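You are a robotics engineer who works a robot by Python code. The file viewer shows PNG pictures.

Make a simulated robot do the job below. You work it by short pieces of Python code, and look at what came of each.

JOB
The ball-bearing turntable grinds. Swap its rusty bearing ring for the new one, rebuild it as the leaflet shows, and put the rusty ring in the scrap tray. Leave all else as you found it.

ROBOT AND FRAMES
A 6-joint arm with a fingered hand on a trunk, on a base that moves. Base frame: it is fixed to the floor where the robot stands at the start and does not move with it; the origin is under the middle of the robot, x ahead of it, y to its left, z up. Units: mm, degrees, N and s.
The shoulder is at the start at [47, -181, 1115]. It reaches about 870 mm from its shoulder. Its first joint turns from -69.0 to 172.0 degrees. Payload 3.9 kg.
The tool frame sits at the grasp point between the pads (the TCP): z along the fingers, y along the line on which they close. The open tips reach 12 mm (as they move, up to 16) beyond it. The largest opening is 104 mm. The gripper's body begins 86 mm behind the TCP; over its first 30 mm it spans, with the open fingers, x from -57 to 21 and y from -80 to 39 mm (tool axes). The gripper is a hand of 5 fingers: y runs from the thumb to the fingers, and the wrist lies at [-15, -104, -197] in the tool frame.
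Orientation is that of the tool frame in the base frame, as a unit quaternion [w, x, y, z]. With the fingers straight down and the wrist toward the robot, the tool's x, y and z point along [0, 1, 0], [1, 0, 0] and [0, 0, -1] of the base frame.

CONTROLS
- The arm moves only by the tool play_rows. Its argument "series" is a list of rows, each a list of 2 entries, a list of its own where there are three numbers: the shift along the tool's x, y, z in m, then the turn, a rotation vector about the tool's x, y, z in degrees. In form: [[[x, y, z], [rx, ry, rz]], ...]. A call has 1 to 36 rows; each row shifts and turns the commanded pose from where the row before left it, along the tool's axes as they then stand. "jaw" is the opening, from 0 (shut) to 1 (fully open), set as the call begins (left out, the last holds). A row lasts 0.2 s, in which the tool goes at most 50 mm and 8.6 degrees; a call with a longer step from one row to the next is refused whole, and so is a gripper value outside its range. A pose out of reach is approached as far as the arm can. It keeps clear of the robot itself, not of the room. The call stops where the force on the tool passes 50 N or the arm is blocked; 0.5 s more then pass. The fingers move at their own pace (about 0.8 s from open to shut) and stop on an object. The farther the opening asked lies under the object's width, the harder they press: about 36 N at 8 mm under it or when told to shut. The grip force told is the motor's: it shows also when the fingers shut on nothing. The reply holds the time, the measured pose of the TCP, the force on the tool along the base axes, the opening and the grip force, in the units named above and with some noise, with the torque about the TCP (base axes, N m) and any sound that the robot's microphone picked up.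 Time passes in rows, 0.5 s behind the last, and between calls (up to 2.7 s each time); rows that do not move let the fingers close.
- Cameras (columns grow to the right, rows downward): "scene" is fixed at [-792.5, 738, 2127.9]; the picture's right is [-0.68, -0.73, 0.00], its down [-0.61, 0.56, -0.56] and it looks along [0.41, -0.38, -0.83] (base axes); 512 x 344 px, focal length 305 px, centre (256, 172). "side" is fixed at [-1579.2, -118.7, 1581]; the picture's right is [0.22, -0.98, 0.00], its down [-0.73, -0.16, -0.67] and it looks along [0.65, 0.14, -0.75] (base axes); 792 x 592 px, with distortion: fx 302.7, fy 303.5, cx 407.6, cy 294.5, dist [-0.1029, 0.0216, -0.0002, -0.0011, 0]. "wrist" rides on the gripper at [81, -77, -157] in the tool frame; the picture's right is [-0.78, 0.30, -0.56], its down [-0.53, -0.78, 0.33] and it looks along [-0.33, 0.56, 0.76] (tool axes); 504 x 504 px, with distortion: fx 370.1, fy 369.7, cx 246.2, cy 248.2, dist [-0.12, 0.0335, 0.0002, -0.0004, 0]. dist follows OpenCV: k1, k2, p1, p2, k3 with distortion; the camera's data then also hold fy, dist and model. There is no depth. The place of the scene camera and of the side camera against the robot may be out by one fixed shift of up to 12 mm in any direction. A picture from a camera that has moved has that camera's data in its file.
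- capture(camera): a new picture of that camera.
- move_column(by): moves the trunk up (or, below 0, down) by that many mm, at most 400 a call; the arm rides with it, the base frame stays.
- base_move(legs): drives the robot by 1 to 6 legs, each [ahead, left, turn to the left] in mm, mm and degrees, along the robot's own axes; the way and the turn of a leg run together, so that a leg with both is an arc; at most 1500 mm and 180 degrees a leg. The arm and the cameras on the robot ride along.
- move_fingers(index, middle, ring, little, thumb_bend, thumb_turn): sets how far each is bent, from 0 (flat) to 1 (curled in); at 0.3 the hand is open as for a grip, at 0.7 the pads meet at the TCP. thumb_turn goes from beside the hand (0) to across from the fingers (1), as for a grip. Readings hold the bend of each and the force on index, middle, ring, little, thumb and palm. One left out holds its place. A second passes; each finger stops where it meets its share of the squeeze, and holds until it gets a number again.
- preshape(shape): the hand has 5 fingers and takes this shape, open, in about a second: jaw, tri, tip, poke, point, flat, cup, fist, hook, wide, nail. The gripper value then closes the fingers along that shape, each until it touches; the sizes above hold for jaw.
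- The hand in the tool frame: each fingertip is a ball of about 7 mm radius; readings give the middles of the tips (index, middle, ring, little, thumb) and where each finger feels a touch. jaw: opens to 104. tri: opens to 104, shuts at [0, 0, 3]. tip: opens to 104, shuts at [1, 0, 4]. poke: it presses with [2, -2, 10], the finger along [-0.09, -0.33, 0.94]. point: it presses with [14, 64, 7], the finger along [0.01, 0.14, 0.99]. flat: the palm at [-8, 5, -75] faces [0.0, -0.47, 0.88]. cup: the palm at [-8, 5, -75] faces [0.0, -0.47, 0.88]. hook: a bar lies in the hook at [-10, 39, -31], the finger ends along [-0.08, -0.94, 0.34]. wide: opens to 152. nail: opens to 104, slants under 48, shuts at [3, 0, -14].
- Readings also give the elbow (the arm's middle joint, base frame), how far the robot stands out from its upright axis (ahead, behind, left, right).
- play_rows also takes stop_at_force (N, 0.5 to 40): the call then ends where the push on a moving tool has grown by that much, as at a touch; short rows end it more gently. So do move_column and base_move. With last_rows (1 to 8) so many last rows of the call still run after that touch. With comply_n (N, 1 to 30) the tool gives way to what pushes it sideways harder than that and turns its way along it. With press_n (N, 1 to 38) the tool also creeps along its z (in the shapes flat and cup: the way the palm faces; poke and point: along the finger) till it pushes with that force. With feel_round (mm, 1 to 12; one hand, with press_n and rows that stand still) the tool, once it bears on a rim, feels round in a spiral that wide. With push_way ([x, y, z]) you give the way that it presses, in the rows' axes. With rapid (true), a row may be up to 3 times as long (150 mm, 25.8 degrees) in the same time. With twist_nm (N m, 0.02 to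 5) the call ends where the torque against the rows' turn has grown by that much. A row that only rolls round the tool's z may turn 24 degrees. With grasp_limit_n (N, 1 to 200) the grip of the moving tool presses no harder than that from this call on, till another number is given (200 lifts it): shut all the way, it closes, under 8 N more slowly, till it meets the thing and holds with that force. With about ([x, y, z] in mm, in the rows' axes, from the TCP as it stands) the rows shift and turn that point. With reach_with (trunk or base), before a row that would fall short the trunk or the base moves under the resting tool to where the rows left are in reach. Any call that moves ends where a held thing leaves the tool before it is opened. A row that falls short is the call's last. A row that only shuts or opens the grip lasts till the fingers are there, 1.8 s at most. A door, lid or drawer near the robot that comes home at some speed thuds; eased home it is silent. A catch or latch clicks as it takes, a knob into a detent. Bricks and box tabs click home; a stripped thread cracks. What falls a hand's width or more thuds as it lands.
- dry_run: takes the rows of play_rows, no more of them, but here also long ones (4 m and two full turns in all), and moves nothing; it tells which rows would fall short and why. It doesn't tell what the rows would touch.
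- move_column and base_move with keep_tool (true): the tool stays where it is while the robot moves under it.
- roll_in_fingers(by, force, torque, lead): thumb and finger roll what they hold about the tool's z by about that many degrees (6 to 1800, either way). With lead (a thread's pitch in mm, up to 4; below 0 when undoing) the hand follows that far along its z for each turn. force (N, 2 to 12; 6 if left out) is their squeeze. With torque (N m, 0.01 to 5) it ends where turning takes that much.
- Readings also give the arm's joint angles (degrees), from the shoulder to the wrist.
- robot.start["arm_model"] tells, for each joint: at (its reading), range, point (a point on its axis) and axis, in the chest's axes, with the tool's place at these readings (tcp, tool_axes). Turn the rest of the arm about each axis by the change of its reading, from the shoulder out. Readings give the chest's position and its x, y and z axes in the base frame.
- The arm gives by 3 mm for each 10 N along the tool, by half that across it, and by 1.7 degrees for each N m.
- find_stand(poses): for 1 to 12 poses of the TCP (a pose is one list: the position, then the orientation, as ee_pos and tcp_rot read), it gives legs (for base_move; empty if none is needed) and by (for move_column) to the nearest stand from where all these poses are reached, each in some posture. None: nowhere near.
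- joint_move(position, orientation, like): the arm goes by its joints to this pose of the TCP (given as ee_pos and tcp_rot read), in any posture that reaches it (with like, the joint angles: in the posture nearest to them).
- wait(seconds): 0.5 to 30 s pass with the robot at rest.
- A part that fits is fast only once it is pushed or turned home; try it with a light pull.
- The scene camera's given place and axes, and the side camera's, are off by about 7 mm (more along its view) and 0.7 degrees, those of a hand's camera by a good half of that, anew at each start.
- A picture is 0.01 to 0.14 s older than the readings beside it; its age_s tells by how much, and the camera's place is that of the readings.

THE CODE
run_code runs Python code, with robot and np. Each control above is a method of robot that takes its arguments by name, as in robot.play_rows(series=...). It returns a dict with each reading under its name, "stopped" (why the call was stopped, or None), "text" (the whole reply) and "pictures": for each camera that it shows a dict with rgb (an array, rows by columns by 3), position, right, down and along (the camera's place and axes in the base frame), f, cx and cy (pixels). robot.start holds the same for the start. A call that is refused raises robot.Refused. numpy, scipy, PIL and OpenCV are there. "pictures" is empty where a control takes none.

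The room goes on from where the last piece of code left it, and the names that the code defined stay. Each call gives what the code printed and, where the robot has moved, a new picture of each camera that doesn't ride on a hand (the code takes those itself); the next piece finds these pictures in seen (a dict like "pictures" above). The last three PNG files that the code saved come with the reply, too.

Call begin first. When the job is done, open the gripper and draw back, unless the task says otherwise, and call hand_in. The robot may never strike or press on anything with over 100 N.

Request:
begin()

```text
The code runs in /workdir/runs/start0.
time: 0.0
ee_pos: [485.0, -295.7, 939.1]
tcp_rot: [-0.001, 0.708, 0.707, 0.0]
ft_force: [0.2, -0.1, 0.5]
ft_torque: [0.07, -0.02, -0.01]
grip_width: 103.5
gripper_force: 0.0
shape: jaw
bend: [0.3, 0.3, 0.3, 0.3, 0.3, 0.97]
finger forces: [0.1, 0.0, 0.0, 0.1, 0.1, 0.1]
fingertips: [[5.0, 57.6, 3.7], [-10.8, 59.2, 3.7], [-27.8, 58.2, -0.4], [-43.5, 56.8, -19.8], [0.0, -58.4, 1.5]]
joint angles: [-11.5, 124.8, 0.0, 133.4, 52.5, -34.7, 82.7]
elbow: [138.4, -454.4, 1282.5]
trunk travel left (down, up): [-225.0, 232.0]
robot x, y, heading: [2.4, -0.9, 0.2]
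stands out: [561.0, 321.0, 284.0, 539.0]
chest position: [9.5, -3.4, 1120.8]
chest axes: [[0.9898, 0.0005, -0.1427], [0.0, 1.0, 0.0033], [0.1427, -0.0033, 0.9898]]
at 0 s; pictures: scene, side
```

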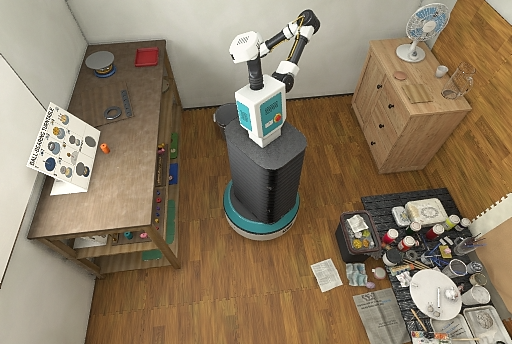

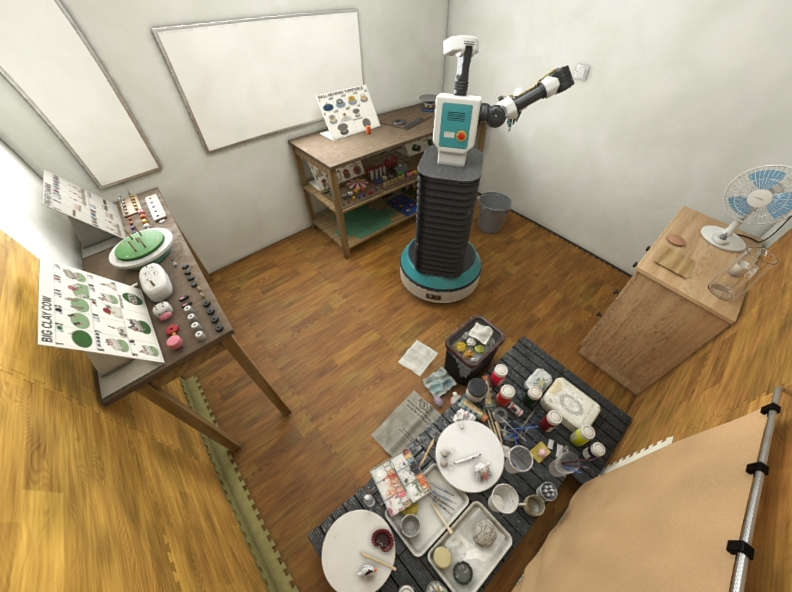

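```python
from PIL import Image
import cv2
s=robot.start
print(s.keys())
print(s['arm_model'])
for k,v in s['pictures'].items():
    print(k,{a:b for a,b in v.items() if a!='rgb'})
im=s['pictures']['scene']['rgb']
Image.fromarray(im[20:290,10:220]).resize((210*4,270*4),Image.LANCZOS).save('a.png')
im=s['pictures']['side']['rgb']
Image.fromarray(im[60:280,270:520]).resize((250*4,220*4),Image.LANCZOS).save('b.png')
```

```text
dict_keys(['stopped', 'text', 'time', 'ee_pos', 'tcp_rot', 'ft_force', 'ft_torque', 'grip_width', 'gripper_force', 'shape', 'bend', 'finger forces', 'fingertips', 'joint angles', 'elbow', 'trunk travel left (down, up)', 'robot x, y, heading', 'stands out', 'chest position', 'chest axes', 'pictures', 'arm_model'])
{'at': [-11.46, 124.76, 0.0, 133.43, 52.53, -34.73, 82.68], 'range': [[-66.0, 170.0], [-23.0, 147.0], [0.0, 0.0], [2.0, 144.0], [-164.0, 164.0], [-115.0, 115.0], [-172.0, 172.0]], 'point': [[38.3, -107.9, 1.3], [38.2, -177.6, 1.5], [49.3, -259.0, 57.3], [104.6, -448.9, 181.5], [188.7, -412.1, 138.3], [362.7, -303.9, 72.7], [401.8, -304.0, 34.0]], 'axis': [[-0.0005, -1.0, 0.0033], [-0.9804, 0.0011, 0.1972], [0.0, 0.0, 0.0], [0.1623, 0.5728, 0.8035], [0.6349, 0.5627, -0.5294], [0.6982, -0.1247, 0.705], [0.7102, -0.0031, -0.704]], 'slides': [False, False, False, False, False, False, False], 'tcp': [494.4, -289.6, -107.6], 'tool_axes': [[0.0002, 1.0, -0.0042], [0.9896, 0.0004, 0.1435], [0.1435, -0.0041, -0.9896]]}
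scene {'position': array([-792.5,  738. , 2127.9]), 'right': array([-0.6802, -0.733 ,  0.    ]), 'down': array([-0.6074,  0.5636, -0.5598]), 'along': array([ 0.4104, -0.3808, -0.8286]), 'f': 304.6, 'cx': 256.0, 'cy': 172.0, 'age_s': 0.091}
wrist {'position': array([ 407.7, -215.3, 1095.3]), 'right': array([ 0.2969, -0.778 ,  0.5537]), 'down': array([-0.7781, -0.5333, -0.332 ]), 'along': array([ 0.5535, -0.3322, -0.7637]), 'f': 370.1, 'cx': 246.2, 'cy': 248.2, 'fy': 369.7, 'dist': array([-0.12  ,  0.0335,  0.0002, -0.0004,  0.    ]), 'model': 'radial', 'age_s': 0.038}
side {'position': array([-1579.2,  -118.7,  1581. ]), 'right': array([ 0.216 , -0.9764,  0.    ]), 'down': array([-0.7284, -0.1612, -0.6659]), 'along': array([ 0.6502,  0.1439, -0.746 ]), 'f': 302.7, 'cx': 407.6, 'cy': 294.5, 'fy': 303.5, 'dist': array([-0.1029,  0.0216, -0.0002, -0.0011,  0.    ]), 'model': 'radial', 'age_s': 0.065}
at 0 s; pictures: a.png, b.png
```

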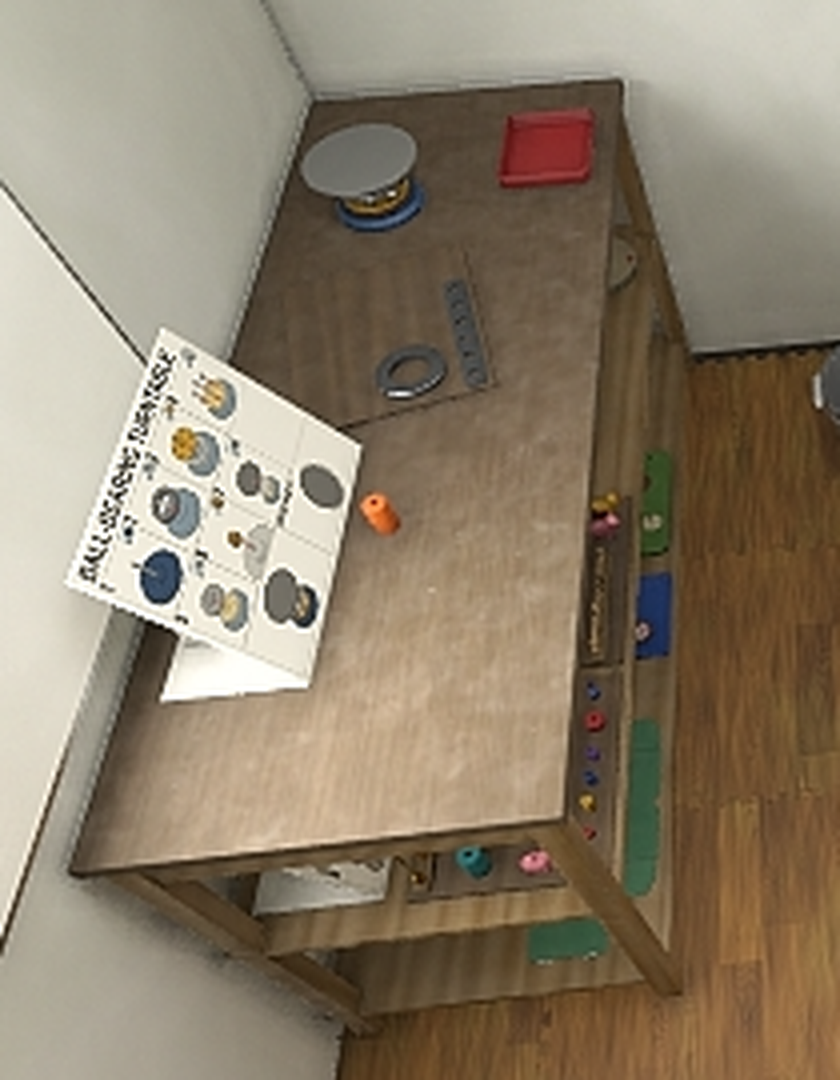

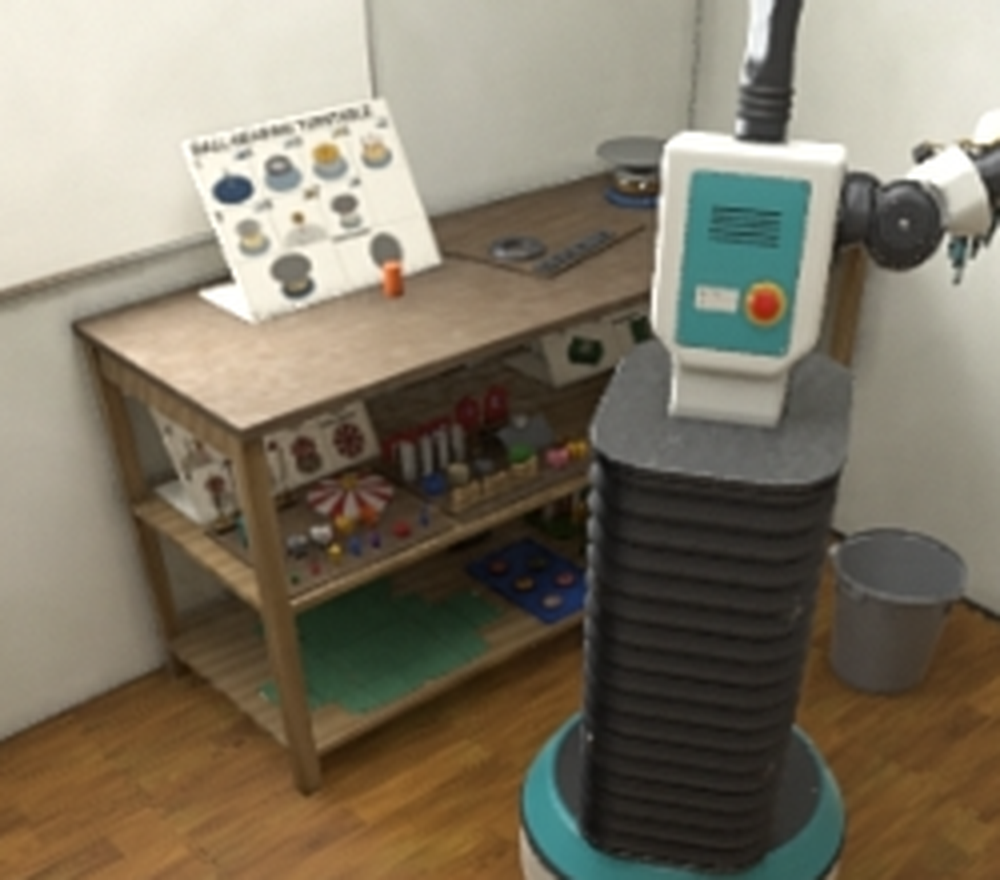

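```python
from scipy.spatial.transform import Rotation as Rot
np.set_printoptions(precision=1,suppress=True,linewidth=150)
def KD(c):
    K=np.array([[c['f'],0,c['cx']],[0,c.get('fy',c['f']),c['cy']],[0,0,1.]])
    return K,np.array(c.get('dist',np.zeros(5)),float)
def CR(c):
    M=np.array([c['right'],c['down'],c['along']],float).T
    u,_,vt=np.linalg.svd(M); return u@vt
def ray(c,uv):
    K,D=KD(c)
    p=cv2.undistortPointsIter(np.array([[uv]],float),K,D,None,None,(3,100,1e-9))[0,0]
    d=CR(c)@np.array([p[0],p[1],1]); return np.array(c['position'],float),d/np.linalg.norm(d)
def onz(c,uv,z):
    o,d=ray(c,uv); return o+d*(z-o[2])/d[2]
def tri(*obs):
    A=np.zeros((3,3));b=np.zeros(3);R=[]
    for c,uv in obs:
        o,d=ray(c,uv);P=np.eye(3)-np.outer(d,d);A+=P;b+=P@o;R.append((o,P))
    x=np.linalg.solve(A,b)
    return x,[round(float(np.linalg.norm(P@(x-o))),1) for o,P in R]
def proj(c,P):
    P=np.atleast_2d(np.array(P,float));K,D=KD(c)
    Q=(P-np.array(c['position']))@CR(c)
    return cv2.projectPoints(Q,np.zeros(3),np.zeros(3),K,D)[0][:,0,:]
sc=s['pictures']['scene'];sd=s['pictures']['side']
A=lambda x,y:(10+x/4-.5,20+y/4-.5)
B=lambda x,y:(270+x/4-.5,60+y/4-.5)
for n,a,b in [('front left',(565,820),(245,432)),('back left',(72,872),(75,322)),('orange',(378,503),(393,266)),('ring',(410,370),(517,248)),('platter',(360,158),(640,152)),('leaf tl',(66,582),(180,140)),('leaf tr',(162,328),(381,98)),('leaf bl',(310,686),(255,320)),('leaf br',(363,445),(442,264)),('leg',(675,992),(310,790))]:
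    print(n,tri((sc,A(*a)),(sd,B(*b))))
```

```text
front left (array([ -3.9, 693.1, 779.8]), [0.8, 0.8])
back left (array([ 319.3, 1145.1,  793.9]), [1.5, 1.5])
orange (array([533.6, 631.5, 840.9]), [0.0, 0.0])
ring (array([776.9, 470. , 804.4]), [0.4, 0.4])
platter (array([1190.9,  308.4,  878.2]), [0.4, 0.4])
leaf tl (array([ 444.6,  947.8, 1052.9]), [1.1, 1.1])
leaf tr (array([ 770.2,  712.9, 1048.6]), [1.5, 1.5])
leaf bl (array([367.4, 830.3, 795. ]), [2.7, 2.7])
leaf br (array([696.1, 592.6, 794. ]), [0.6, 0.6])
leg (array([ 15.1, 704. ,  65.2]), [1.2, 1.2])
at 0 s; pictures: none, as the robot has not moved
```

```python
for n,a in [('FL',(565,820)),('BL',(72,872)),('FR',(622,80)),('BR',(313,100)),('tray1',(503,183)),('tray2',(590,180)),('tray3',(594,115)),('tray4',(512,118)),('base',(380,205)),('board1',(497,388)),('board2',(465,248)),('board3',(272,280)),('strip1',(453,283)),('strip2',(476,385)),('ring',(410,370)),('orange',(385,525))]:
    print(n,onz(sc,A(*a),790))
print('bucket',tri((sc,(228,113)),(sd,B(897,565))))
for uv in [(183,109),(352,94),(300,97)]: print('wall',onz(sc,uv,0))
print(onz(sd,(520,216),0),onz(sd,(630,275),0))
Image.fromarray(s['pictures']['wrist']['rgb']).save('a.png')
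```

```text
FL [-10.5 694.1 790. ]
BL [ 321.3 1147.3  790. ]
FR [1214.8 -192.6  790. ]
BR [1549.6  261.1  790. ]
tray1 [1096.5  129.3  790. ]
tray2 [1000.8   14.   790. ]
tray3 [1157.   -94.2  790. ]
tray4 [1250.9   20.3  790. ]
base [1186.9  314.1  790. ]
board1 [669.6 389.5 790. ]
board2 [988.7 263.7 790. ]
board3 [1131.4  532.7  790. ]
strip1 [925.2 321.1 790. ]
strip2 [696.7 409.5 790. ]
ring [793.6 467.4 790. ]
orange [543.2 638.8 790. ]
bucket (array([ 718. , -339.7,  278.8]), [6.9, 6.9])
wall [1294.2 -222.3    0. ]
wall [  299.1 -1610.1     0. ]
wall [  629.7 -1188.7     0. ]
[ 986.1 -630.2    0. ] [  379.4 -1486.5     0. ]
at 0 s; pictures: a.png
```

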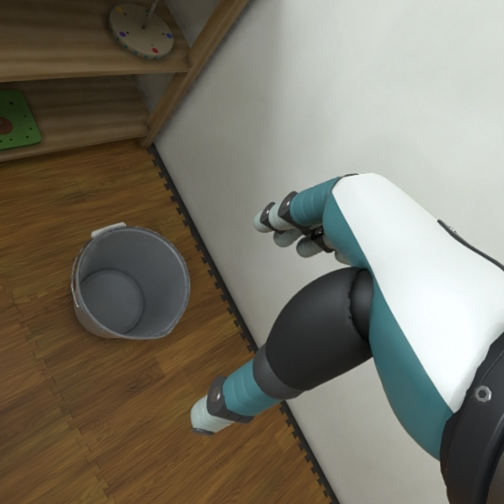

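```python
last=s
def Rq(q): return Rot.from_quat([q[1],q[2],q[3],q[0]]).as_matrix()
def qR(R):
    q=Rot.from_matrix(R).as_quat(); return [float(q[3]),float(q[0]),float(q[1]),float(q[2])]
th=np.radians(54.1)
# bench frame: X=u along the front edge (to the right), Y=v into the bench, Z up
RB=np.array([[np.sin(th),np.cos(th),0],[-np.cos(th),np.sin(th),0],[0,0,1]])
OB=np.array([-10.,694.,0])
W=lambda p: OB+RB@np.array(p,float)
Bn=lambda p: RB.T@(np.array(p,float)-OB)
def show(r,full=False):
    global last
    last=r
    R=RB.T@Rq(r['tcp_rot'])
    print('t',r['time'],'P',Bn(r['ee_pos']),'z',np.round(R[:,2],3).tolist(),'y',np.round(R[:,1],3).tolist(),'F',RB.T@np.array(r['ft_force']),'w',r['grip_width'],'gf',r['gripper_force'],'stop',r['stopped'])
    if full: print(r['text'])
    return r
r=show(robot.base_move(legs=[[0,0,54],[156,-145,0]]),True)
c=robot.capture(camera='wrist')
print(c.keys())
Image.fromarray(c['pictures']['wrist']['rgb']).save('a.png')
```

```text
t 4.8 P [864.1  76.5 937.8] z [-0.004, -0.001, -1.0] y [0.016, 1.0, -0.001] F [ 0.7  0.2 -0.7] w 103.5 gf 0.0 stop None
time: 4.8
ee_pos: [734.8, 249.3, 937.8]
tcp_rot: [-0.002, 0.316, 0.949, 0.0]
ft_force: [0.7, -0.2, -0.7]
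ft_torque: [0.02, -0.02, -0.03]
grip_width: 103.5
gripper_force: 0.0
shape: jaw
bend: [0.3, 0.3, 0.3, 0.3, 0.3, 0.97]
finger forces: [0.1, 0.1, 0.0, 0.1, 0.0, 0.1]
fingertips: [[5.0, 57.6, 3.7], [-10.8, 59.2, 3.7], [-27.8, 58.2, -0.4], [-43.5, 56.8, -19.8], [0.0, -58.4, 1.5]]
joint angles: [-11.4, 124.8, 0.0, 133.4, 52.7, -34.7, 82.6]
elbow: [652.4, -122.6, 1284.6]
trunk travel left (down, up): [-225.0, 232.0]
robot x, y, heading: [207.8, 39.1, 53.2]
stands out: [560.0, 324.0, 297.0, 538.0]
chest position: [217.0, 44.5, 1119.7]
chest axes: [[0.5932, 0.7923, -0.1424], [-0.8002, 0.5997, 0.0031], [0.0879, 0.1121, 0.9898]]
dict_keys(['stopped', 'text', 'taken', 'pictures'])
at 5 s; pictures: scene, side, a.png
```

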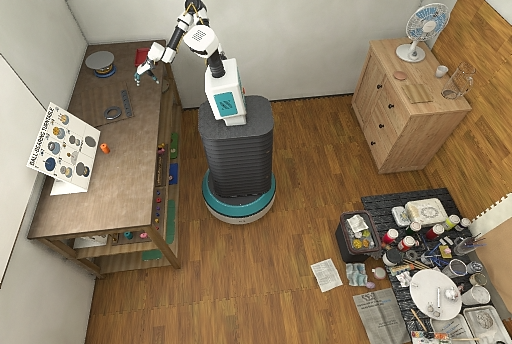

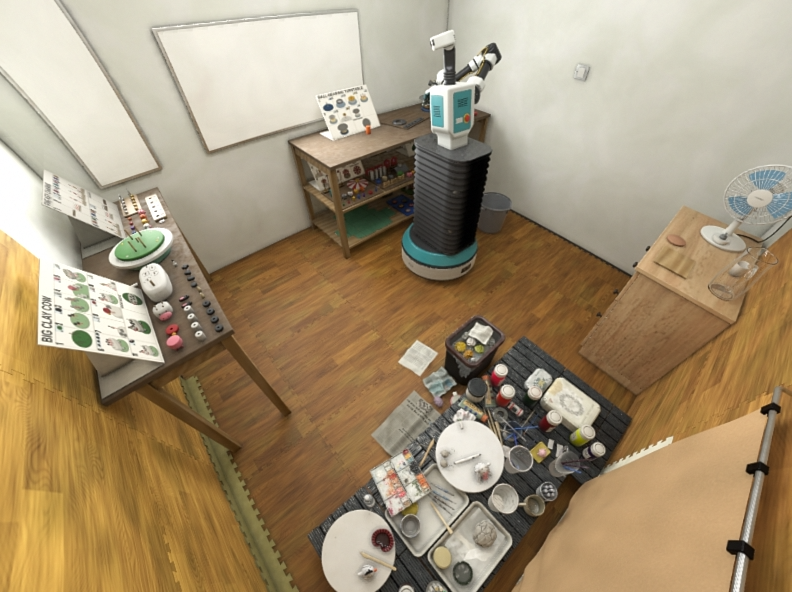

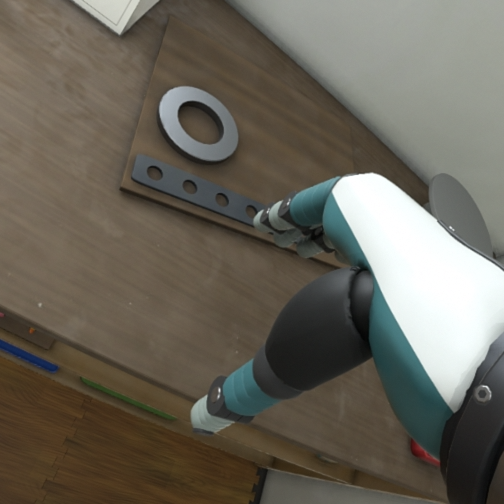

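```python
R0=np.array([[-1,0,0],[0,1,0],[0,0,-1.]]).T
def rot(ax,deg):
    ax={'x':[1,0,0],'y':[0,1,0],'z':[0,0,1]}.get(ax,ax) if isinstance(ax,str) else ax
    ax=np.array(ax,float);return Rot.from_rotvec(ax/np.linalg.norm(ax)*np.radians(deg)).as_matrix()
def cur():
    return Bn(last['ee_pos']),RB.T@Rq(last['tcp_rot'])
def mkrows(P0,Ra,P1,Rb,step=40,astep=8,n=None):
    rv=Rot.from_matrix(Ra.T@Rb).as_rotvec()
    d=np.array(P1,float)-P0
    if n is None: n=int(max(1,np.ceil(np.linalg.norm(d)/step),np.ceil(np.degrees(np.linalg.norm(rv))/astep)))
    rows=[];R=Ra.copy();dR=Rot.from_rotvec(rv/n).as_matrix()
    for i in range(n):
        rows.append([(R.T@d/n/1000).tolist(),np.degrees(rv/n).tolist()]);R=R@dR
    return rows
Z=[[0,0,0],[0,0,0]]
def goto(P,R=None,step=40,astep=8,hold=0,quiet=False,**kw):
    global last
    P0,Ra=cur()
    if R is None: R=Ra
    rows=mkrows(P0,Ra,P,R,step,astep)+[Z]*hold
    while rows:
        r=robot.play_rows(series=rows[:36],**kw);rows=rows[36:];last=r
        if r['stopped']: break
    if not quiet or r['stopped']: show(r)
    return r
def dry(P,R):
    P0,Ra=cur()
    r=robot.dry_run(series=mkrows(P0,Ra,P,R,60,12)[:36]);print(r['text']);return r
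def toB(c):
    c=dict(c);c['position']=Bn(c['position'])
    for k in('right','down','along'):c[k]=RB.T@np.array(c[k])
    return c
pics={}
def cap(name=None,cam='wrist',scale=2,save='a.png'):
    c=toB(robot.capture(camera=cam)['pictures'][cam]);c['tool']=cur()
    if name: pics[name]=c
    if save:
        im=Image.fromarray(c['rgb']);im.resize((im.width*scale,im.height*scale),Image.LANCZOS).save(save)
    return c
def crop(c,x0,y0,x1,y1,k,save='b.png'):
    Image.fromarray(c['rgb'][y0:y1,x0:x1]).resize(((x1-x0)*k,(y1-y0)*k),Image.LANCZOS).save(save)
w=s['pictures']['wrist'];Rs=Rq(s['tcp_rot'])
CT=Rs.T@(w['position']-np.array(s['ee_pos']));CRT=Rs.T@CR(w)
print(CT,np.round(CRT,3).tolist())
def tdir(uv):
    o,d=ray(w,uv);return Rs.T@d
def lookpose(target,campos,uv=(150,150),Rref=R0):
    d=np.array(target,float)-np.array(campos,float);d/=np.linalg.norm(d)
    a=Rref@tdir(uv);ax=np.cross(a,d);ang=np.degrees(np.arctan2(np.linalg.norm(ax),a@d))
    R=rot(ax,ang)@Rref
    return np.array(campos,float)-R@CT,R
for n,p in [('tl',[444.6,947.8,1052.9]),('tr',[770.2,712.9,1048.6]),('bl',[367.4,830.3,795.]),('br',[696.1,592.6,794.])]: print(n,Bn(p))
P,R=lookpose([425,400,925],[425,40,1130],(160,160))
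print(P,np.round(R,2).tolist())
dry(P,R)
```

```text
[  80.5  -77.6 -156. ] [[-0.777, -0.535, -0.333], [0.297, -0.777, 0.555], [-0.555, 0.332, 0.762]]
tl [ 219.4  472.2 1052.9]
tr [ 620.9  472.8 1048.6]
bl [225.8 331.7 795. ]
br [631.4 331.9 794. ]
[ 502.4  169.3 1011.1] [[-1.0, -0.01, -0.01], [-0.02, 0.94, 0.35], [0.01, 0.35, -0.94]]
would fall short: row 2, 3, 4, 5, 6, 7 (row 2: joint 2 at its end (1 is at the shoulder); short by 19.0 mm and 1.0 degrees; no clear posture reaches the last pose from here; it does with the base -200.0 mm ahead and 0.0 to the left; with reach_with the robot looks for a place from which the rows are in reach)
fingertips at the last pose, as now bent (base frame): [[522.0, 586.0, 1031.0], [537.0, 577.0, 1031.0], [550.0, 566.0, 1034.0], [557.0, 550.0, 1051.0], [464.0, 492.0, 991.0]]
at 5 s; pictures: scene, side
```

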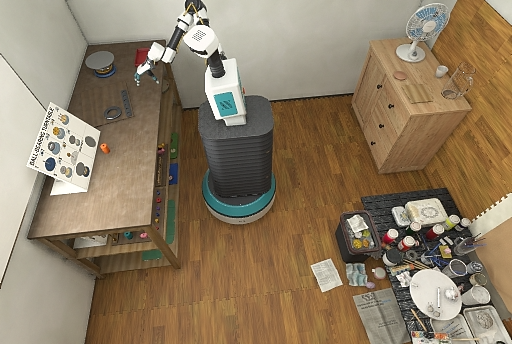

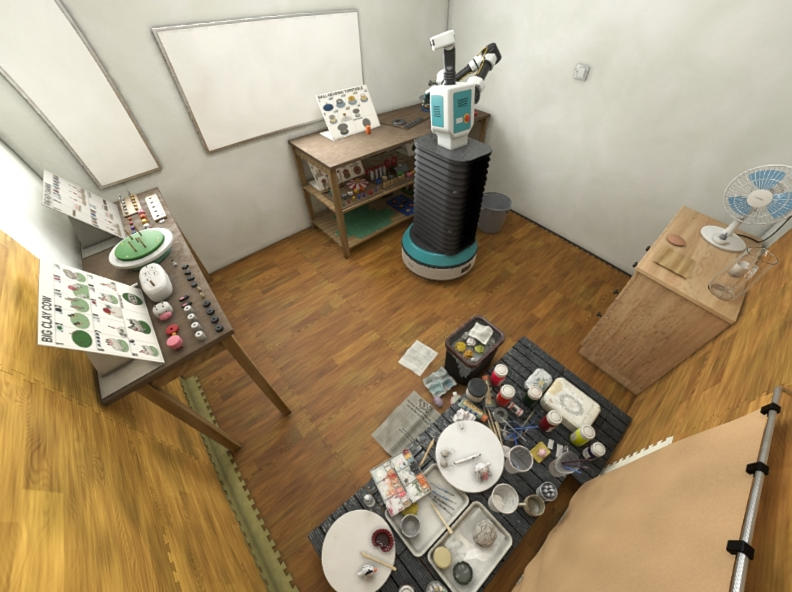

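```python
from scipy.optimize import least_squares
am=s['arm_model'];AT=np.array(am['at']);RG=np.array(am['range']);PT=np.array(am['point']);AX=np.array(am['axis'])
T0=np.array(am['tcp']);TA=np.array(am['tool_axes']).T
J=[0,1,3,4,5,6]
def fk(q,pts=False):
    R=np.eye(3);t=np.zeros(3);L=[]
    for i in J:
        L.append(R@PT[i]+t)
        Ri=rot(AX[i],q[i]-AT[i]);t=t+R@(PT[i]-Ri@PT[i]);R=R@Ri
    return (R@T0+t,R@TA,np.array(L)) if pts else (R@T0+t,R@TA)
def chest(r=None):
    r=r or last
    return Bn(r['chest position']),RB.T@np.array(r['chest axes']).T
def ik(P,R,ch=None,q0=None):
    cp,cr=ch or chest()
    p=cr.T@(np.array(P,float)-cp);Rt=cr.T@R
    q=np.array(q0 if q0 is not None else last['joint angles'],float)
    def f(x):
        q[J]=x;a,b=fk(q);return np.r_[a-p,200*Rot.from_matrix(Rt.T@b).as_rotvec()]
    o=least_squares(f,np.clip(q[J],RG[J,0]+.01,RG[J,1]-.01),bounds=(RG[J,0],RG[J,1]),max_nfev=40)
    q[J]=o.x;return q.copy(),round(float(np.linalg.norm(o.fun)),1)
print(ik(*cur()),last['joint angles'])
cp,cr=chest();print(cp)
for du in (0,-200,-350,-450): print(du,ik(P,R,(cp+[du,0,0],cr)))
```

```text
(array([-12. , 123.9,   0. , 133. ,  52.3, -34.7,  82.1]), 0.0) [-11.4, 124.8, 0.0, 133.4, 52.7, -34.7, 82.6]
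[ 564.7 -393.  1119.7]
0 (array([-18.2, 147. ,   0. , 137.2, -31. , -43.8, 172. ]), 203.4)
-200 (array([-18.2, 147. ,   0. , 125.4, -14.7, -29.1, 161.2]), 53.2)
-350 (array([-15.9, 131. ,   0. , 120.4,  12.4, -24. , 119.3]), 0.0)
-450 (array([ -9.6, 113.8,   0. , 114.8,  37.1, -21. ,  78.9]), 0.0)
at 5 s; pictures: none, as the robot has not moved
```

```python
goto(P+[400,-20,0],R)
show(robot.base_move(legs=[[0,400,0]]))
c=cap('leaf1')
```

```text
t 6.6 P [ 904.6  148.7 1014.3] z [-0.009, 0.356, -0.934] y [-0.016, 0.934, 0.356] F [ 1.3 -0.1 -0.9] w 103.8 gf 0.1 stop None
t 9.6 P [ 504.9  155.5 1014.5] z [-0.011, 0.353, -0.936] y [-0.009, 0.936, 0.353] F [-0.2 -0.1 -0.3] w 103.8 gf 0.0 stop None
at 10 s; pictures: scene, side, a.png
```

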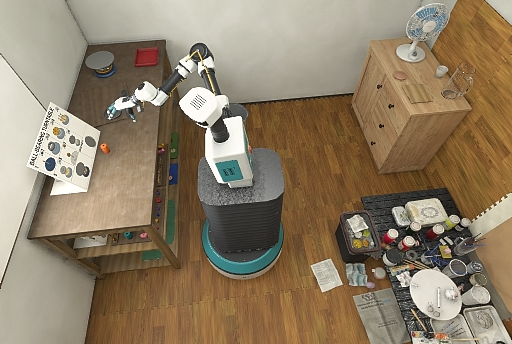

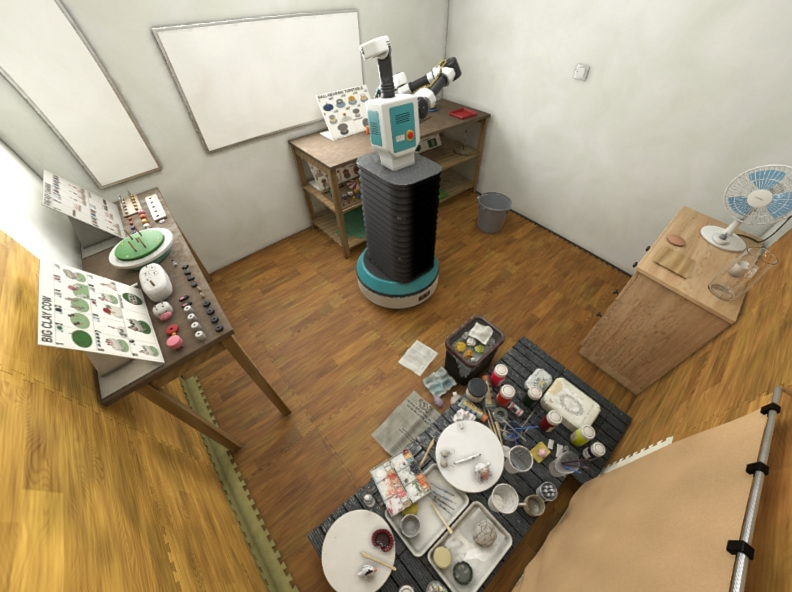

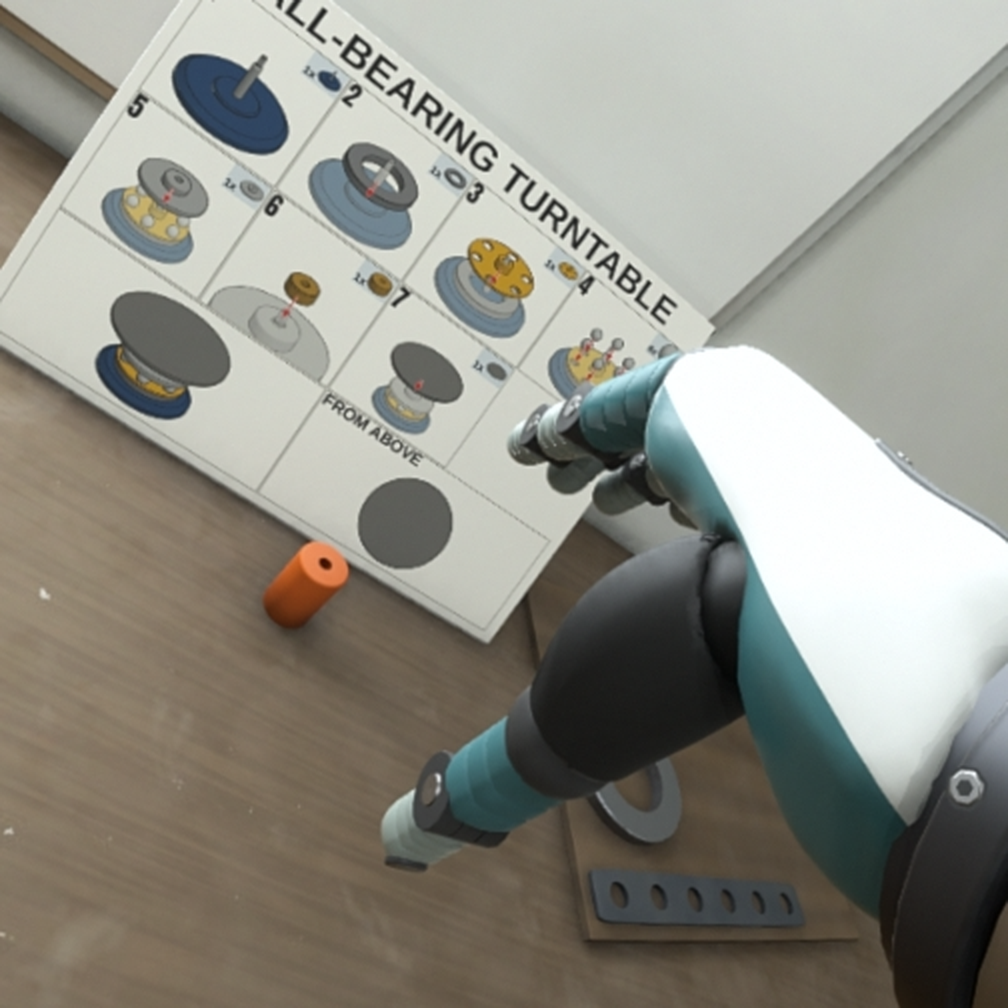

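```python
def rect(c,o,ex,ey,wmm,hmm,k):
    xs,ys=np.meshgrid(np.arange(int(wmm*k))/k,np.arange(int(hmm*k))/k)
    Pp=np.array(o,float)+xs[...,None]*np.array(ex,float)+ys[...,None]*np.array(ey,float)
    K,D=KD(c);Q=(Pp-c['position'])@CR(c);x=Q[...,0]/Q[...,2];y=Q[...,1]/Q[...,2];r2=x*x+y*y
    f=1+D[0]*r2+D[1]*r2*r2
    xd=x*f+2*D[2]*x*y+D[3]*(r2+2*x*x);yd=y*f+D[2]*(r2+2*y*y)+2*D[3]*x*y
    return cv2.remap(c['rgb'],(K[0,0]*xd+K[0,2]).astype('f4'),(K[1,1]*yd+K[1,2]).astype('f4'),cv2.INTER_CUBIC)
ey=np.array([0,-141,-257.]);ey/=np.linalg.norm(ey)
LO=np.array([215,474,1056.])
for nm,tg,cp_,fn in [('leaf2',[330,430,975],[330,175,1110],'a.png'),('leaf3',[510,430,975],[500,175,1110],'b.png')]:
    P,R=lookpose(tg,cp_,(170,130))
    print(P,ik(P,R))
    nrm=np.cross([1,0,0],ey)
    print('clear',[round(float((P+R@np.array(t)-LO)@nrm)) for t in last['fingertips']])
```

```text
[411.1 296.8 985.9] (array([-30.7, 147. ,   0. ,  98.4, -24.6, -17.8, 172. ]), 59.9)
clear [-79, -78, -82, -97, -160]
[587.1 294.5 987.6] (array([-38. , 147. ,   0. ,  83.1,  93.6,   5.9,  53. ]), 10.8)
clear [-82, -82, -86, -102, -163]
at 10 s; pictures: none, as the robot has not moved
```

```python
P,R=cur()
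Pn=np.array([520,275,1015.]);print(ik(Pn,R))
print('clear',[round(float((Pn+R@np.array(t)-LO)@nrm)) for t in last['fingertips']])
goto(Pn,R,hold=1)
c2=cap('leaf2',save=None)
show(robot.base_move(legs=[[0,110,0]]))
c3=cap('leaf3',save=None)
show(robot.base_move(legs=[[0,-210,0]]))
c4=cap('leaf4',save=None)
for cc,fn in[(c3,'a.png'),(c2,'b.png'),(c4,'c.png')]:
    Image.fromarray(rect(cc,LO-[10,0,0],[1,0,0],ey,430,230,3)).save(fn)
```

```text
(array([-29.5, 143. ,   0. ,  87.9, -13.9,  -3. , 156.2]), 16.8)
clear [-115, -113, -117, -132, -192]
t 10.9 P [ 515.3  237.7 1012.1] z [-0.011, 0.349, -0.937] y [-0.007, 0.937, 0.349] F [-0.4 -0.5  1.1] w 103.8 gf 0.1 stop None
t 12.5 P [ 402.9  239.  1013.1] z [-0.006, 0.352, -0.936] y [-0.006, 0.936, 0.352] F [ 0.2 -0.1 -0.8] w 103.8 gf 0.1 stop None
t 14.9 P [ 614.8  233.8 1013.1] z [-0.01, 0.353, -0.936] y [-0.007, 0.936, 0.353] F [0.3 0.6 0. ] w 103.8 gf 0.0 stop None
at 15 s; pictures: scene, side, a.png, b.png, c.png
```

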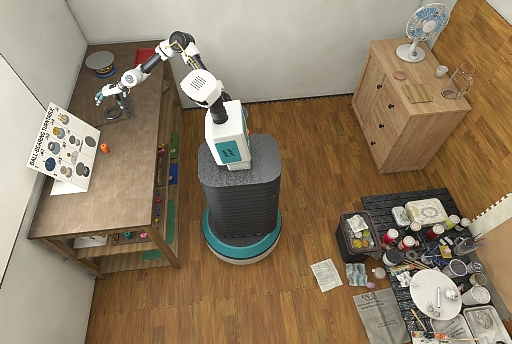

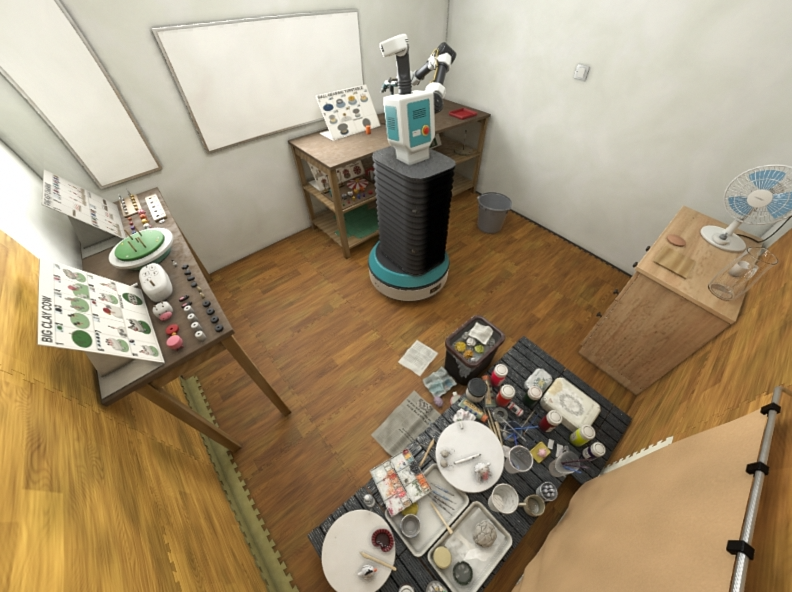

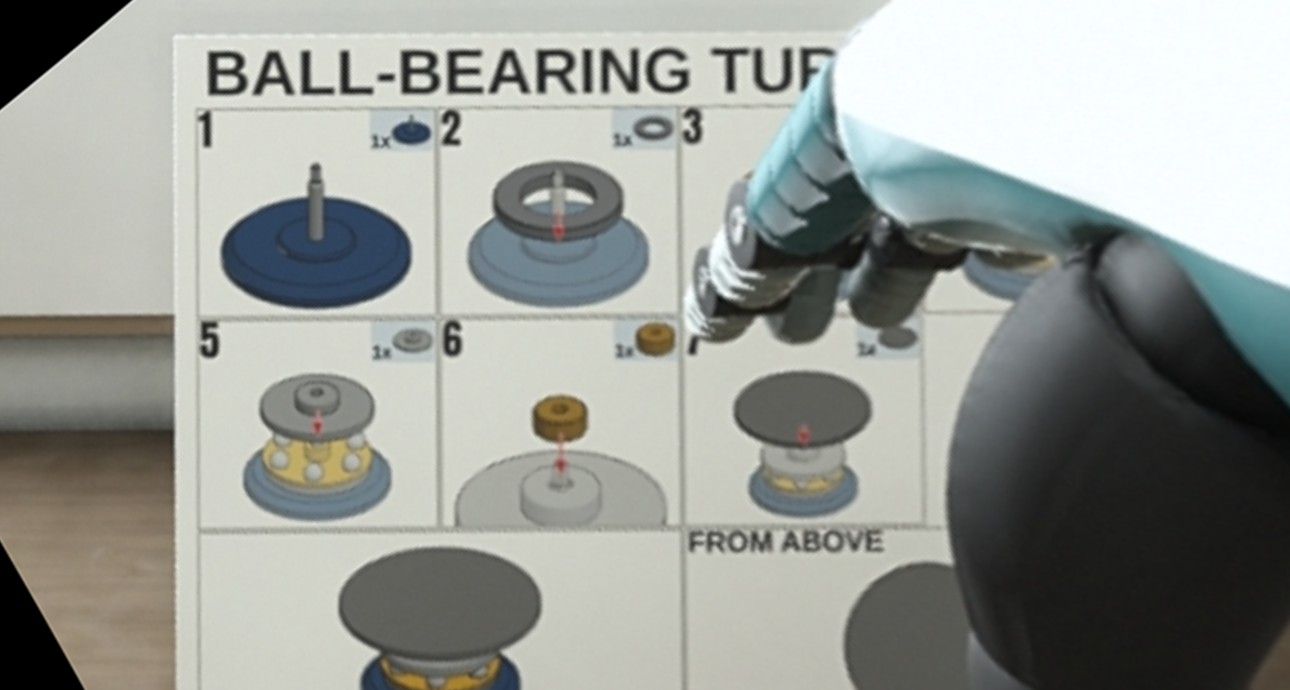

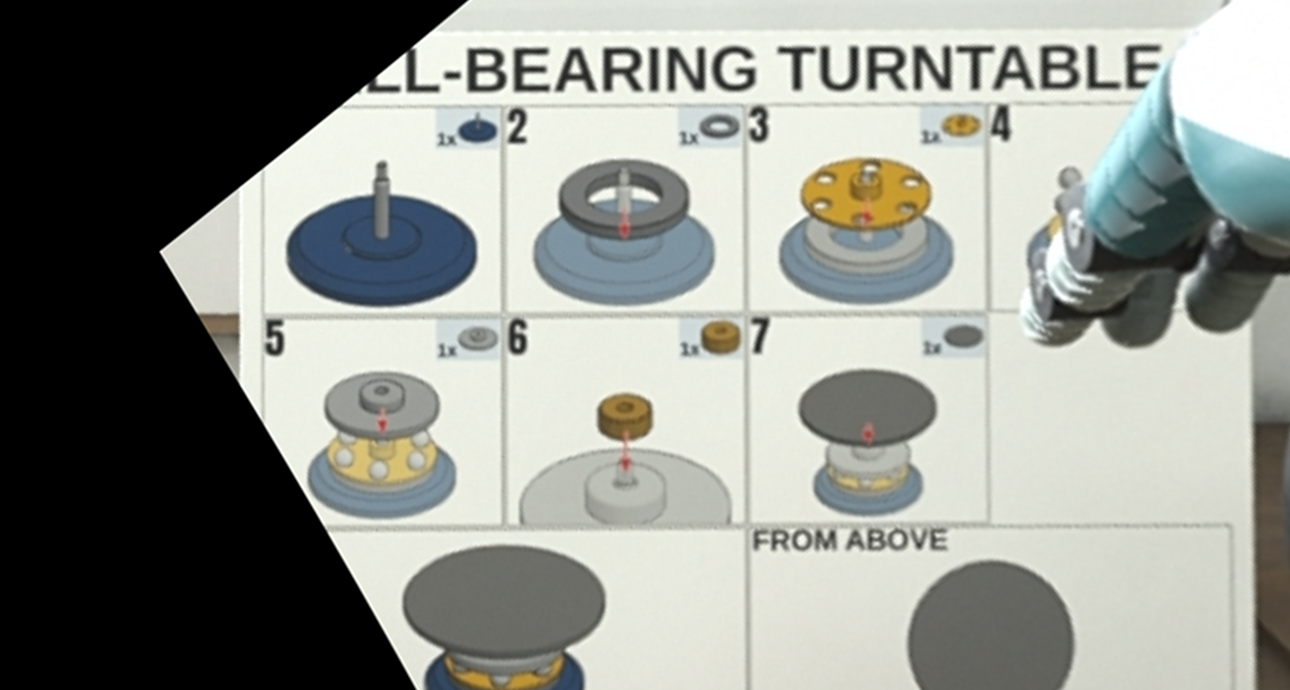

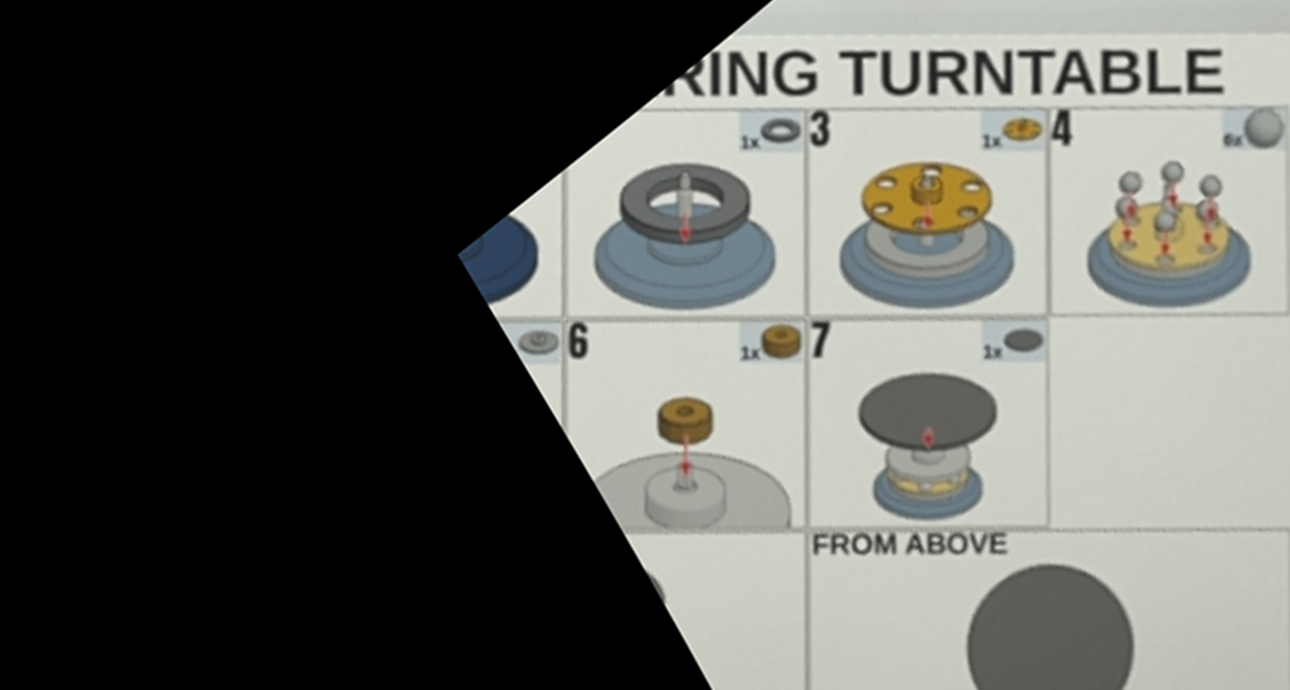

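```python
print(last['text'])
cp,cr=chest();print(cp,np.round(cr,3))
def chest_at(u,v,z=1120,yaw=0,pitch=8.2):
    Rc=rot('z',90+yaw)@rot('y',pitch)
    return np.array([u,v,z])+rot('z',90+yaw)@np.array([9,0,0]),Rc
Q0=np.array([-11.4,124.8,0,133.4,52.7,-34.7,82.6])
tg={'tt':[1192,394,830],'ttup':[1192,394,950],'tray':[1317,117,830],'strip0':[760,184,810],'strip1':[970,240,810],'ring':[781,285,810],'board':[950,400,810]}
for (u,v) in [(720,-340),(740,-330)]:
  for z in (1120,1000):
    print(u,v,z)
    for n,p in tg.items():
        out=[]
        for yaw in (-90,-60,-30,0,30,60,90):
            q,e=ik(p,rot('z',yaw)@R0,chest_at(u,v,z),Q0);out.append(int(e))
        print('  ',n,out,ik(p,R0,chest_at(u,v,z),Q0)[0])
```

```text
time: 14.9
ee_pos: [625.1, 522.9, 1013.1]
tcp_rot: [0.051, 0.299, 0.937, 0.172]
ft_force: [0.6, 0.3, 0.0]
ft_torque: [-0.01, -0.02, 0.01]
grip_width: 103.8
gripper_force: 0.0
shape: jaw
bend: [0.3, 0.3, 0.3, 0.3, 0.3, 0.97]
finger forces: [0.0, 0.0, 0.0, 0.1, 0.0, 0.0]
fingertips: [[5.0, 57.6, 3.7], [-10.8, 59.2, 3.7], [-27.8, 58.2, -0.4], [-43.5, 56.8, -19.8], [0.0, -58.4, 1.5]]
joint angles: [-24.1, 135.7, 0.0, 95.9, -14.3, -4.7, 149.1]
elbow: [416.1, 130.4, 1297.5]
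trunk travel left (down, up): [-225.0, 232.0]
robot x, y, heading: [-30.9, 216.4, 52.7]
stands out: [708.0, 324.0, 284.0, 492.0]
chest position: [-23.0, 225.1, 1117.9]
chest axes: [[0.5992, 0.7877, -0.1432], [-0.7955, 0.6059, 0.004], [0.09, 0.1115, 0.9897]]
[ 264.4 -387.5 1117.9] [[ 0.  -1.   0. ]
 [ 1.   0.   0.1]
 [-0.1  0.   1. ]]
720 -340 1120
   tt [117, 75, 39, 37, 63, 96, 127] [-66.  146.1   0.   55.3  50.7  15.5  99.5]
   ttup [120, 79, 50, 16, 43, 78, 113] [-66.  146.    0.   28.   17.7  42.4 135.3]
   tray [0, 0, 11, 7, 0, 50, 73] [ -8.3  91.4   0.   86.8  96.9 -38.1  -6.2]
   strip0 [233, 197, 159, 132, 126, 139, 137] [-42.  147.    0.  127.2 -26.5 -36.6 172. ]
   strip1 [126, 85, 47, 17, 33, 15, 35] [-46.2 147.    0.  101.8 -13.4 -13.7 160.8]
   ring [254, 220, 188, 168, 167, 170, 173] [-41.9 147.    0.  117.3 -26.8 -32.8 172. ]
   board [209, 171, 144, 140, 132, 132, 149] [-48.1 147.    0.   92.1 -23.1 -19.2 172. ]
720 -340 1000
   tt [120, 79, 50, 16, 43, 78, 113] [-66.  146.    0.   28.   17.7  42.4 135.3]
   ttup [134, 95, 71, 79, 50, 86, 121] [-34.5 147.    0.   78.3  89.9  -3.2  56.2]
   tray [0, 0, 18, 14, 0, 34, 58] [ 14.   90.9   0.   86.1  94.5 -61.9  -5. ]
   strip0 [225, 184, 146, 118, 112, 115, 118] [-23.5 147.    0.  131.6 -16.9 -23.9 168.8]
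   strip1 [127, 86, 45, 12, 0, 0, 26] [-28.4 147.    0.  113.5  30.3 -11.9 118.7]
   ring [246, 206, 171, 151, 154, 148, 155] [-26.7 147.    0.  120.  -20.7 -21.5 172. ]
   board [203, 161, 127, 117, 109, 113, 134] [-38.3 147.    0.   86.3  27.2  12.4 124.9]
740 -330 1120
   tt [117, 74, 28, 25, 50, 84, 115] [-66.  146.6   0.   54.5  43.   17.5 107.7]
   ttup [119, 78, 47, 3, 30, 66, 100] [-66.  147.    0.   27.5  16.6  45.2 137.2]
   tray [0, 0, 20, 19, 0, 38, 62] [ -7.6  90.9   0.   89.5  94.3 -40.6  -2.8]
   strip0 [244, 208, 171, 143, 136, 151, 147] [-42.  147.    0.  129.5 -27.2 -38.6 172. ]
   strip1 [133, 92, 53, 24, 43, 22, 39] [-45.2 147.    0.  105.7 -13.5 -16.8 161. ]
   ring [264, 230, 198, 177, 174, 180, 182] [-41.6 147.    0.  119.7 -27.4 -34.5 172. ]
   board [214, 177, 149, 143, 138, 136, 151] [-47.1 147.    0.   95.  -23.5 -20.7 172. ]
740 -330 1000
   tt [119, 78, 47, 3, 30, 66, 100] [-66.  147.    0.   27.5  16.6  45.2 137.2]
   ttup [134, 94, 68, 73, 38, 74, 109] [-32.2 147.    0.   81.9  88.1  -3.7  58.1]
   tray [0, 3, 27, 25, 0, 22, 47] [ 14.7  90.6   0.   89.2  93.3 -64.6  -1.9]
   strip0 [235, 195, 156, 129, 122, 127, 128] [-23.2 147.    0.  133.9 -18.6 -25.9 170.5]
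   strip1 [133, 92, 51, 17, 3, 5, 29] [-27.5 147.    0.  116.1  24.1 -13.2 125.3]
   ring [254, 215, 181, 160, 161, 158, 163] [-26.1 147.    0.  122.7 -21.  -23.3 172. ]
   board [208, 166, 132, 123, 114, 117, 136] [-35.4 147.    0.   91.2  19.7   8.1 132.7]
at 15 s; pictures: none, as the robot has not moved
```

```python
import time
def rods(ax,ang):
    ax=ax/np.linalg.norm(ax);Kx=np.array([[0,-ax[2],ax[1]],[ax[2],0,-ax[0]],[-ax[1],ax[0],0]])
    return np.eye(3)+np.sin(ang)[:,None,None]*Kx+(1-np.cos(ang))[:,None,None]*(Kx@Kx)
def fkb(Q):
    N=len(Q);R=np.tile(np.eye(3),(N,1,1));t=np.zeros((N,3));ps=[];axs=[]
    for i in J:
        ps.append(R@PT[i]+t);axs.append(R@AX[i])
        Ri=rods(AX[i],np.radians(Q[:,i]-AT[i]));t=t+np.einsum('nij,nj->ni',R,PT[i]-Ri@PT[i]);R=R@Ri
    return R@T0+t,R@TA,np.stack(ps,1),np.stack(axs,1)
def ikb(Ps,Rs_,Qi,it=60):
    Q=np.array(Qi,float).copy()
    for k in range(it):
        p,R,ps,axs=fkb(Q)
        e=np.c_[Ps-p,200*Rot.from_matrix(Rs_@R.transpose(0,2,1)).as_rotvec()]
        Jm=np.concatenate([np.cross(axs,p[:,None]-ps),200*axs],2).transpose(0,2,1)
        dq=np.einsum('nij,nj->ni',Jm.transpose(0,2,1),np.linalg.solve(Jm@Jm.transpose(0,2,1)+(20 if k<it-15 else 3)**2*np.eye(6),e[...,None])[...,0])
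        dq=np.degrees(dq);m=np.abs(dq).max(1,keepdims=True);dq*=np.minimum(1,15/(m+1e-9))
        Q[:,J]=np.clip(Q[:,J]+dq,RG[J,0],RG[J,1])
    p,R,ps,axs=fkb(Q)
    e=np.c_[Ps-p,200*Rot.from_matrix(Rs_@R.transpose(0,2,1)).as_rotvec()]
    Jm=np.concatenate([np.cross(axs,p[:,None]-ps),200*axs],2)
    return Q,np.linalg.norm(e,axis=1),np.linalg.svd(Jm,compute_uv=False)[:,-1],ps
def margin(Q): return np.minimum(Q[:,J]-RG[J,0],RG[J,1]-Q[:,J]).min(1)
As=np.arange(900,99,-50);Bs=np.arange(100,951,50);yaws=np.arange(-150,91,15)
for dz in(-200,-300,-400):
    cp,cr=chest_at(0,0,0)
    G=[(a,b,y) for a in As for b in Bs for y in yaws]
    Ps=np.array([cr.T@(np.array([b,a,dz])-cp) for a,b,y in G]);Rs_=np.array([cr.T@rot('z',y)@R0 for a,b,y in G])
    Q,e,sv,_=ikb(Ps,Rs_,np.tile([0,100,0,100,70,-40,30.],(len(G),1)))
    ok=((e<1)&(margin(Q)>4)&(sv>25)).reshape(len(As),len(Bs),-1)
    print('dz',dz);print('    ',' '.join('%8d'%b for b in Bs[::2]))
    for i,a in enumerate(As):
        print('%4d'%a,' '.join(('%4d:%-3d'%(yaws[o].min(),yaws[o].max()) if o.any() else '       .') for o in ok[i,::2]))
```

```text
dz -200
          100      200      300      400      500      600      700      800      900
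 900        .        .        .        .        .        .        .        .        .
 850        .        .        .        .        .        .        .        .        .
 800        .        .        .        .        .        .        .        .        .
 750        .        .        .        .        .        .        .        .        .
 700        .        .        .        .        .        .        .        .        .
 650        .        .        .   15:45    15:15         .        .        .        .
 600        .        .   30:45   -15:45   -45:-30  -60:-60        .        .        .
 550        .        .    0:60   -45:0    -60:-15  -90:-30        .        .        .
 500        .   60:60   -30:15   -60:15   -90:-30 -105:-30 -105:-60        .        .
 450        .   15:30     0:75   -75:75  -105:60  -135:45  -120:-60        .        .
 400        .   60:75    75:90   -90:90  -150:75  -150:60  -150:-105  -90:-75        .
 350        .   90:90         . -105:-105 -135:-120 -150:-135 -150:-135 -105:-105        .
 300        .        .        .        .        .        .        .        .        .
 250        .        .        .        .        .        .        .        .        .
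 200        .        .        .        .        .        .        .        .        .
 150        .        .        .        .        .        .        .        .        .
 100        .        .        .        .        .        .        .        .        .
dz -300
          100      200      300      400      500      600      700      800      900
 900        .        .        .        .        .        .        .        .        .
 850        .        .        .        .        .        .        .        .        .
 800        .        .        .        .        .        .        .        .        .
 750        .        .        .        .        .        .        .        .        .
 700        .        .        .        .        .        .        .        .        .
 650        .        .        .        .        .        .        .        .        .
 600        .        .        .  -15:45   -45:15         .        .        .        .
 550        .        .    0:75   -45:60   -60:30   -75:-45        .        .        .
 500        .        .  -30:75   -60:15   -90:0   -105:-30  -90:-75        .        .
 450        .   15:75   -30:90   -75:90  -105:75  -135:45  -105:0          .        .
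 400        .   45:75    75:90   -90:90  -135:90  -150:60  -135:-90  -90:-60        .
 350        .   90:90         .        .        . -150:75  -120:-120 -105:-90        .
 300        .        .        .        .        .        .        . -120:-120        .
 250        .        .        .        .        .        .        .        .        .
 200        .        .        .        .        .        .        .        .        .
 150        .        .        .        .        .        .        .        .        .
 100        .        .        .        .        .        .        .        .        .
dz -400
          100      200      300      400      500      600      700      800      900
 900        .        .        .        .        .        .        .        .        .
 850        .        .        .        .        .        .        .        .        .
 800        .        .        .        .        .        .        .        .        .
 750        .        .        .        .        .        .        .        .        .
 700        .        .        .        .        .        .        .        .        .
 650        .        .        .        .        .        .        .        .        .
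 600        .        .        .        .        .        .        .        .        .
 550        .        .        .  -30:-30        .        .        .        .        .
 500        .        .  -15:60   -45:90   -75:60   -45:0          .        .        .
 450   60:75    15:75   -30:90   -60:90   -90:90   -90:30   -60:-15        .        .
 400   45:60   -15:90   -60:90   -75:90  -105:90  -120:45  -105:0          .        .
 350   60:60     0:90   -90:90   -75:90   -90:90  -120:60  -135:-90  -90:-45        .
 300        .   75:90   -90:-45  -75:-60 -105:-105 -120:90  -150:-120 -105:-75        .
 250        .        .  -90:-60        .        .        . -150:-150 -120:-120        .
 200        .        . -105:-90        .        .        .        .        .        .
 150        .        .        .        .        .        .        .        .        .
 100        .        .        .        .        .        .        .        .        .
at 15 s; pictures: none, as the robot has not moved
```

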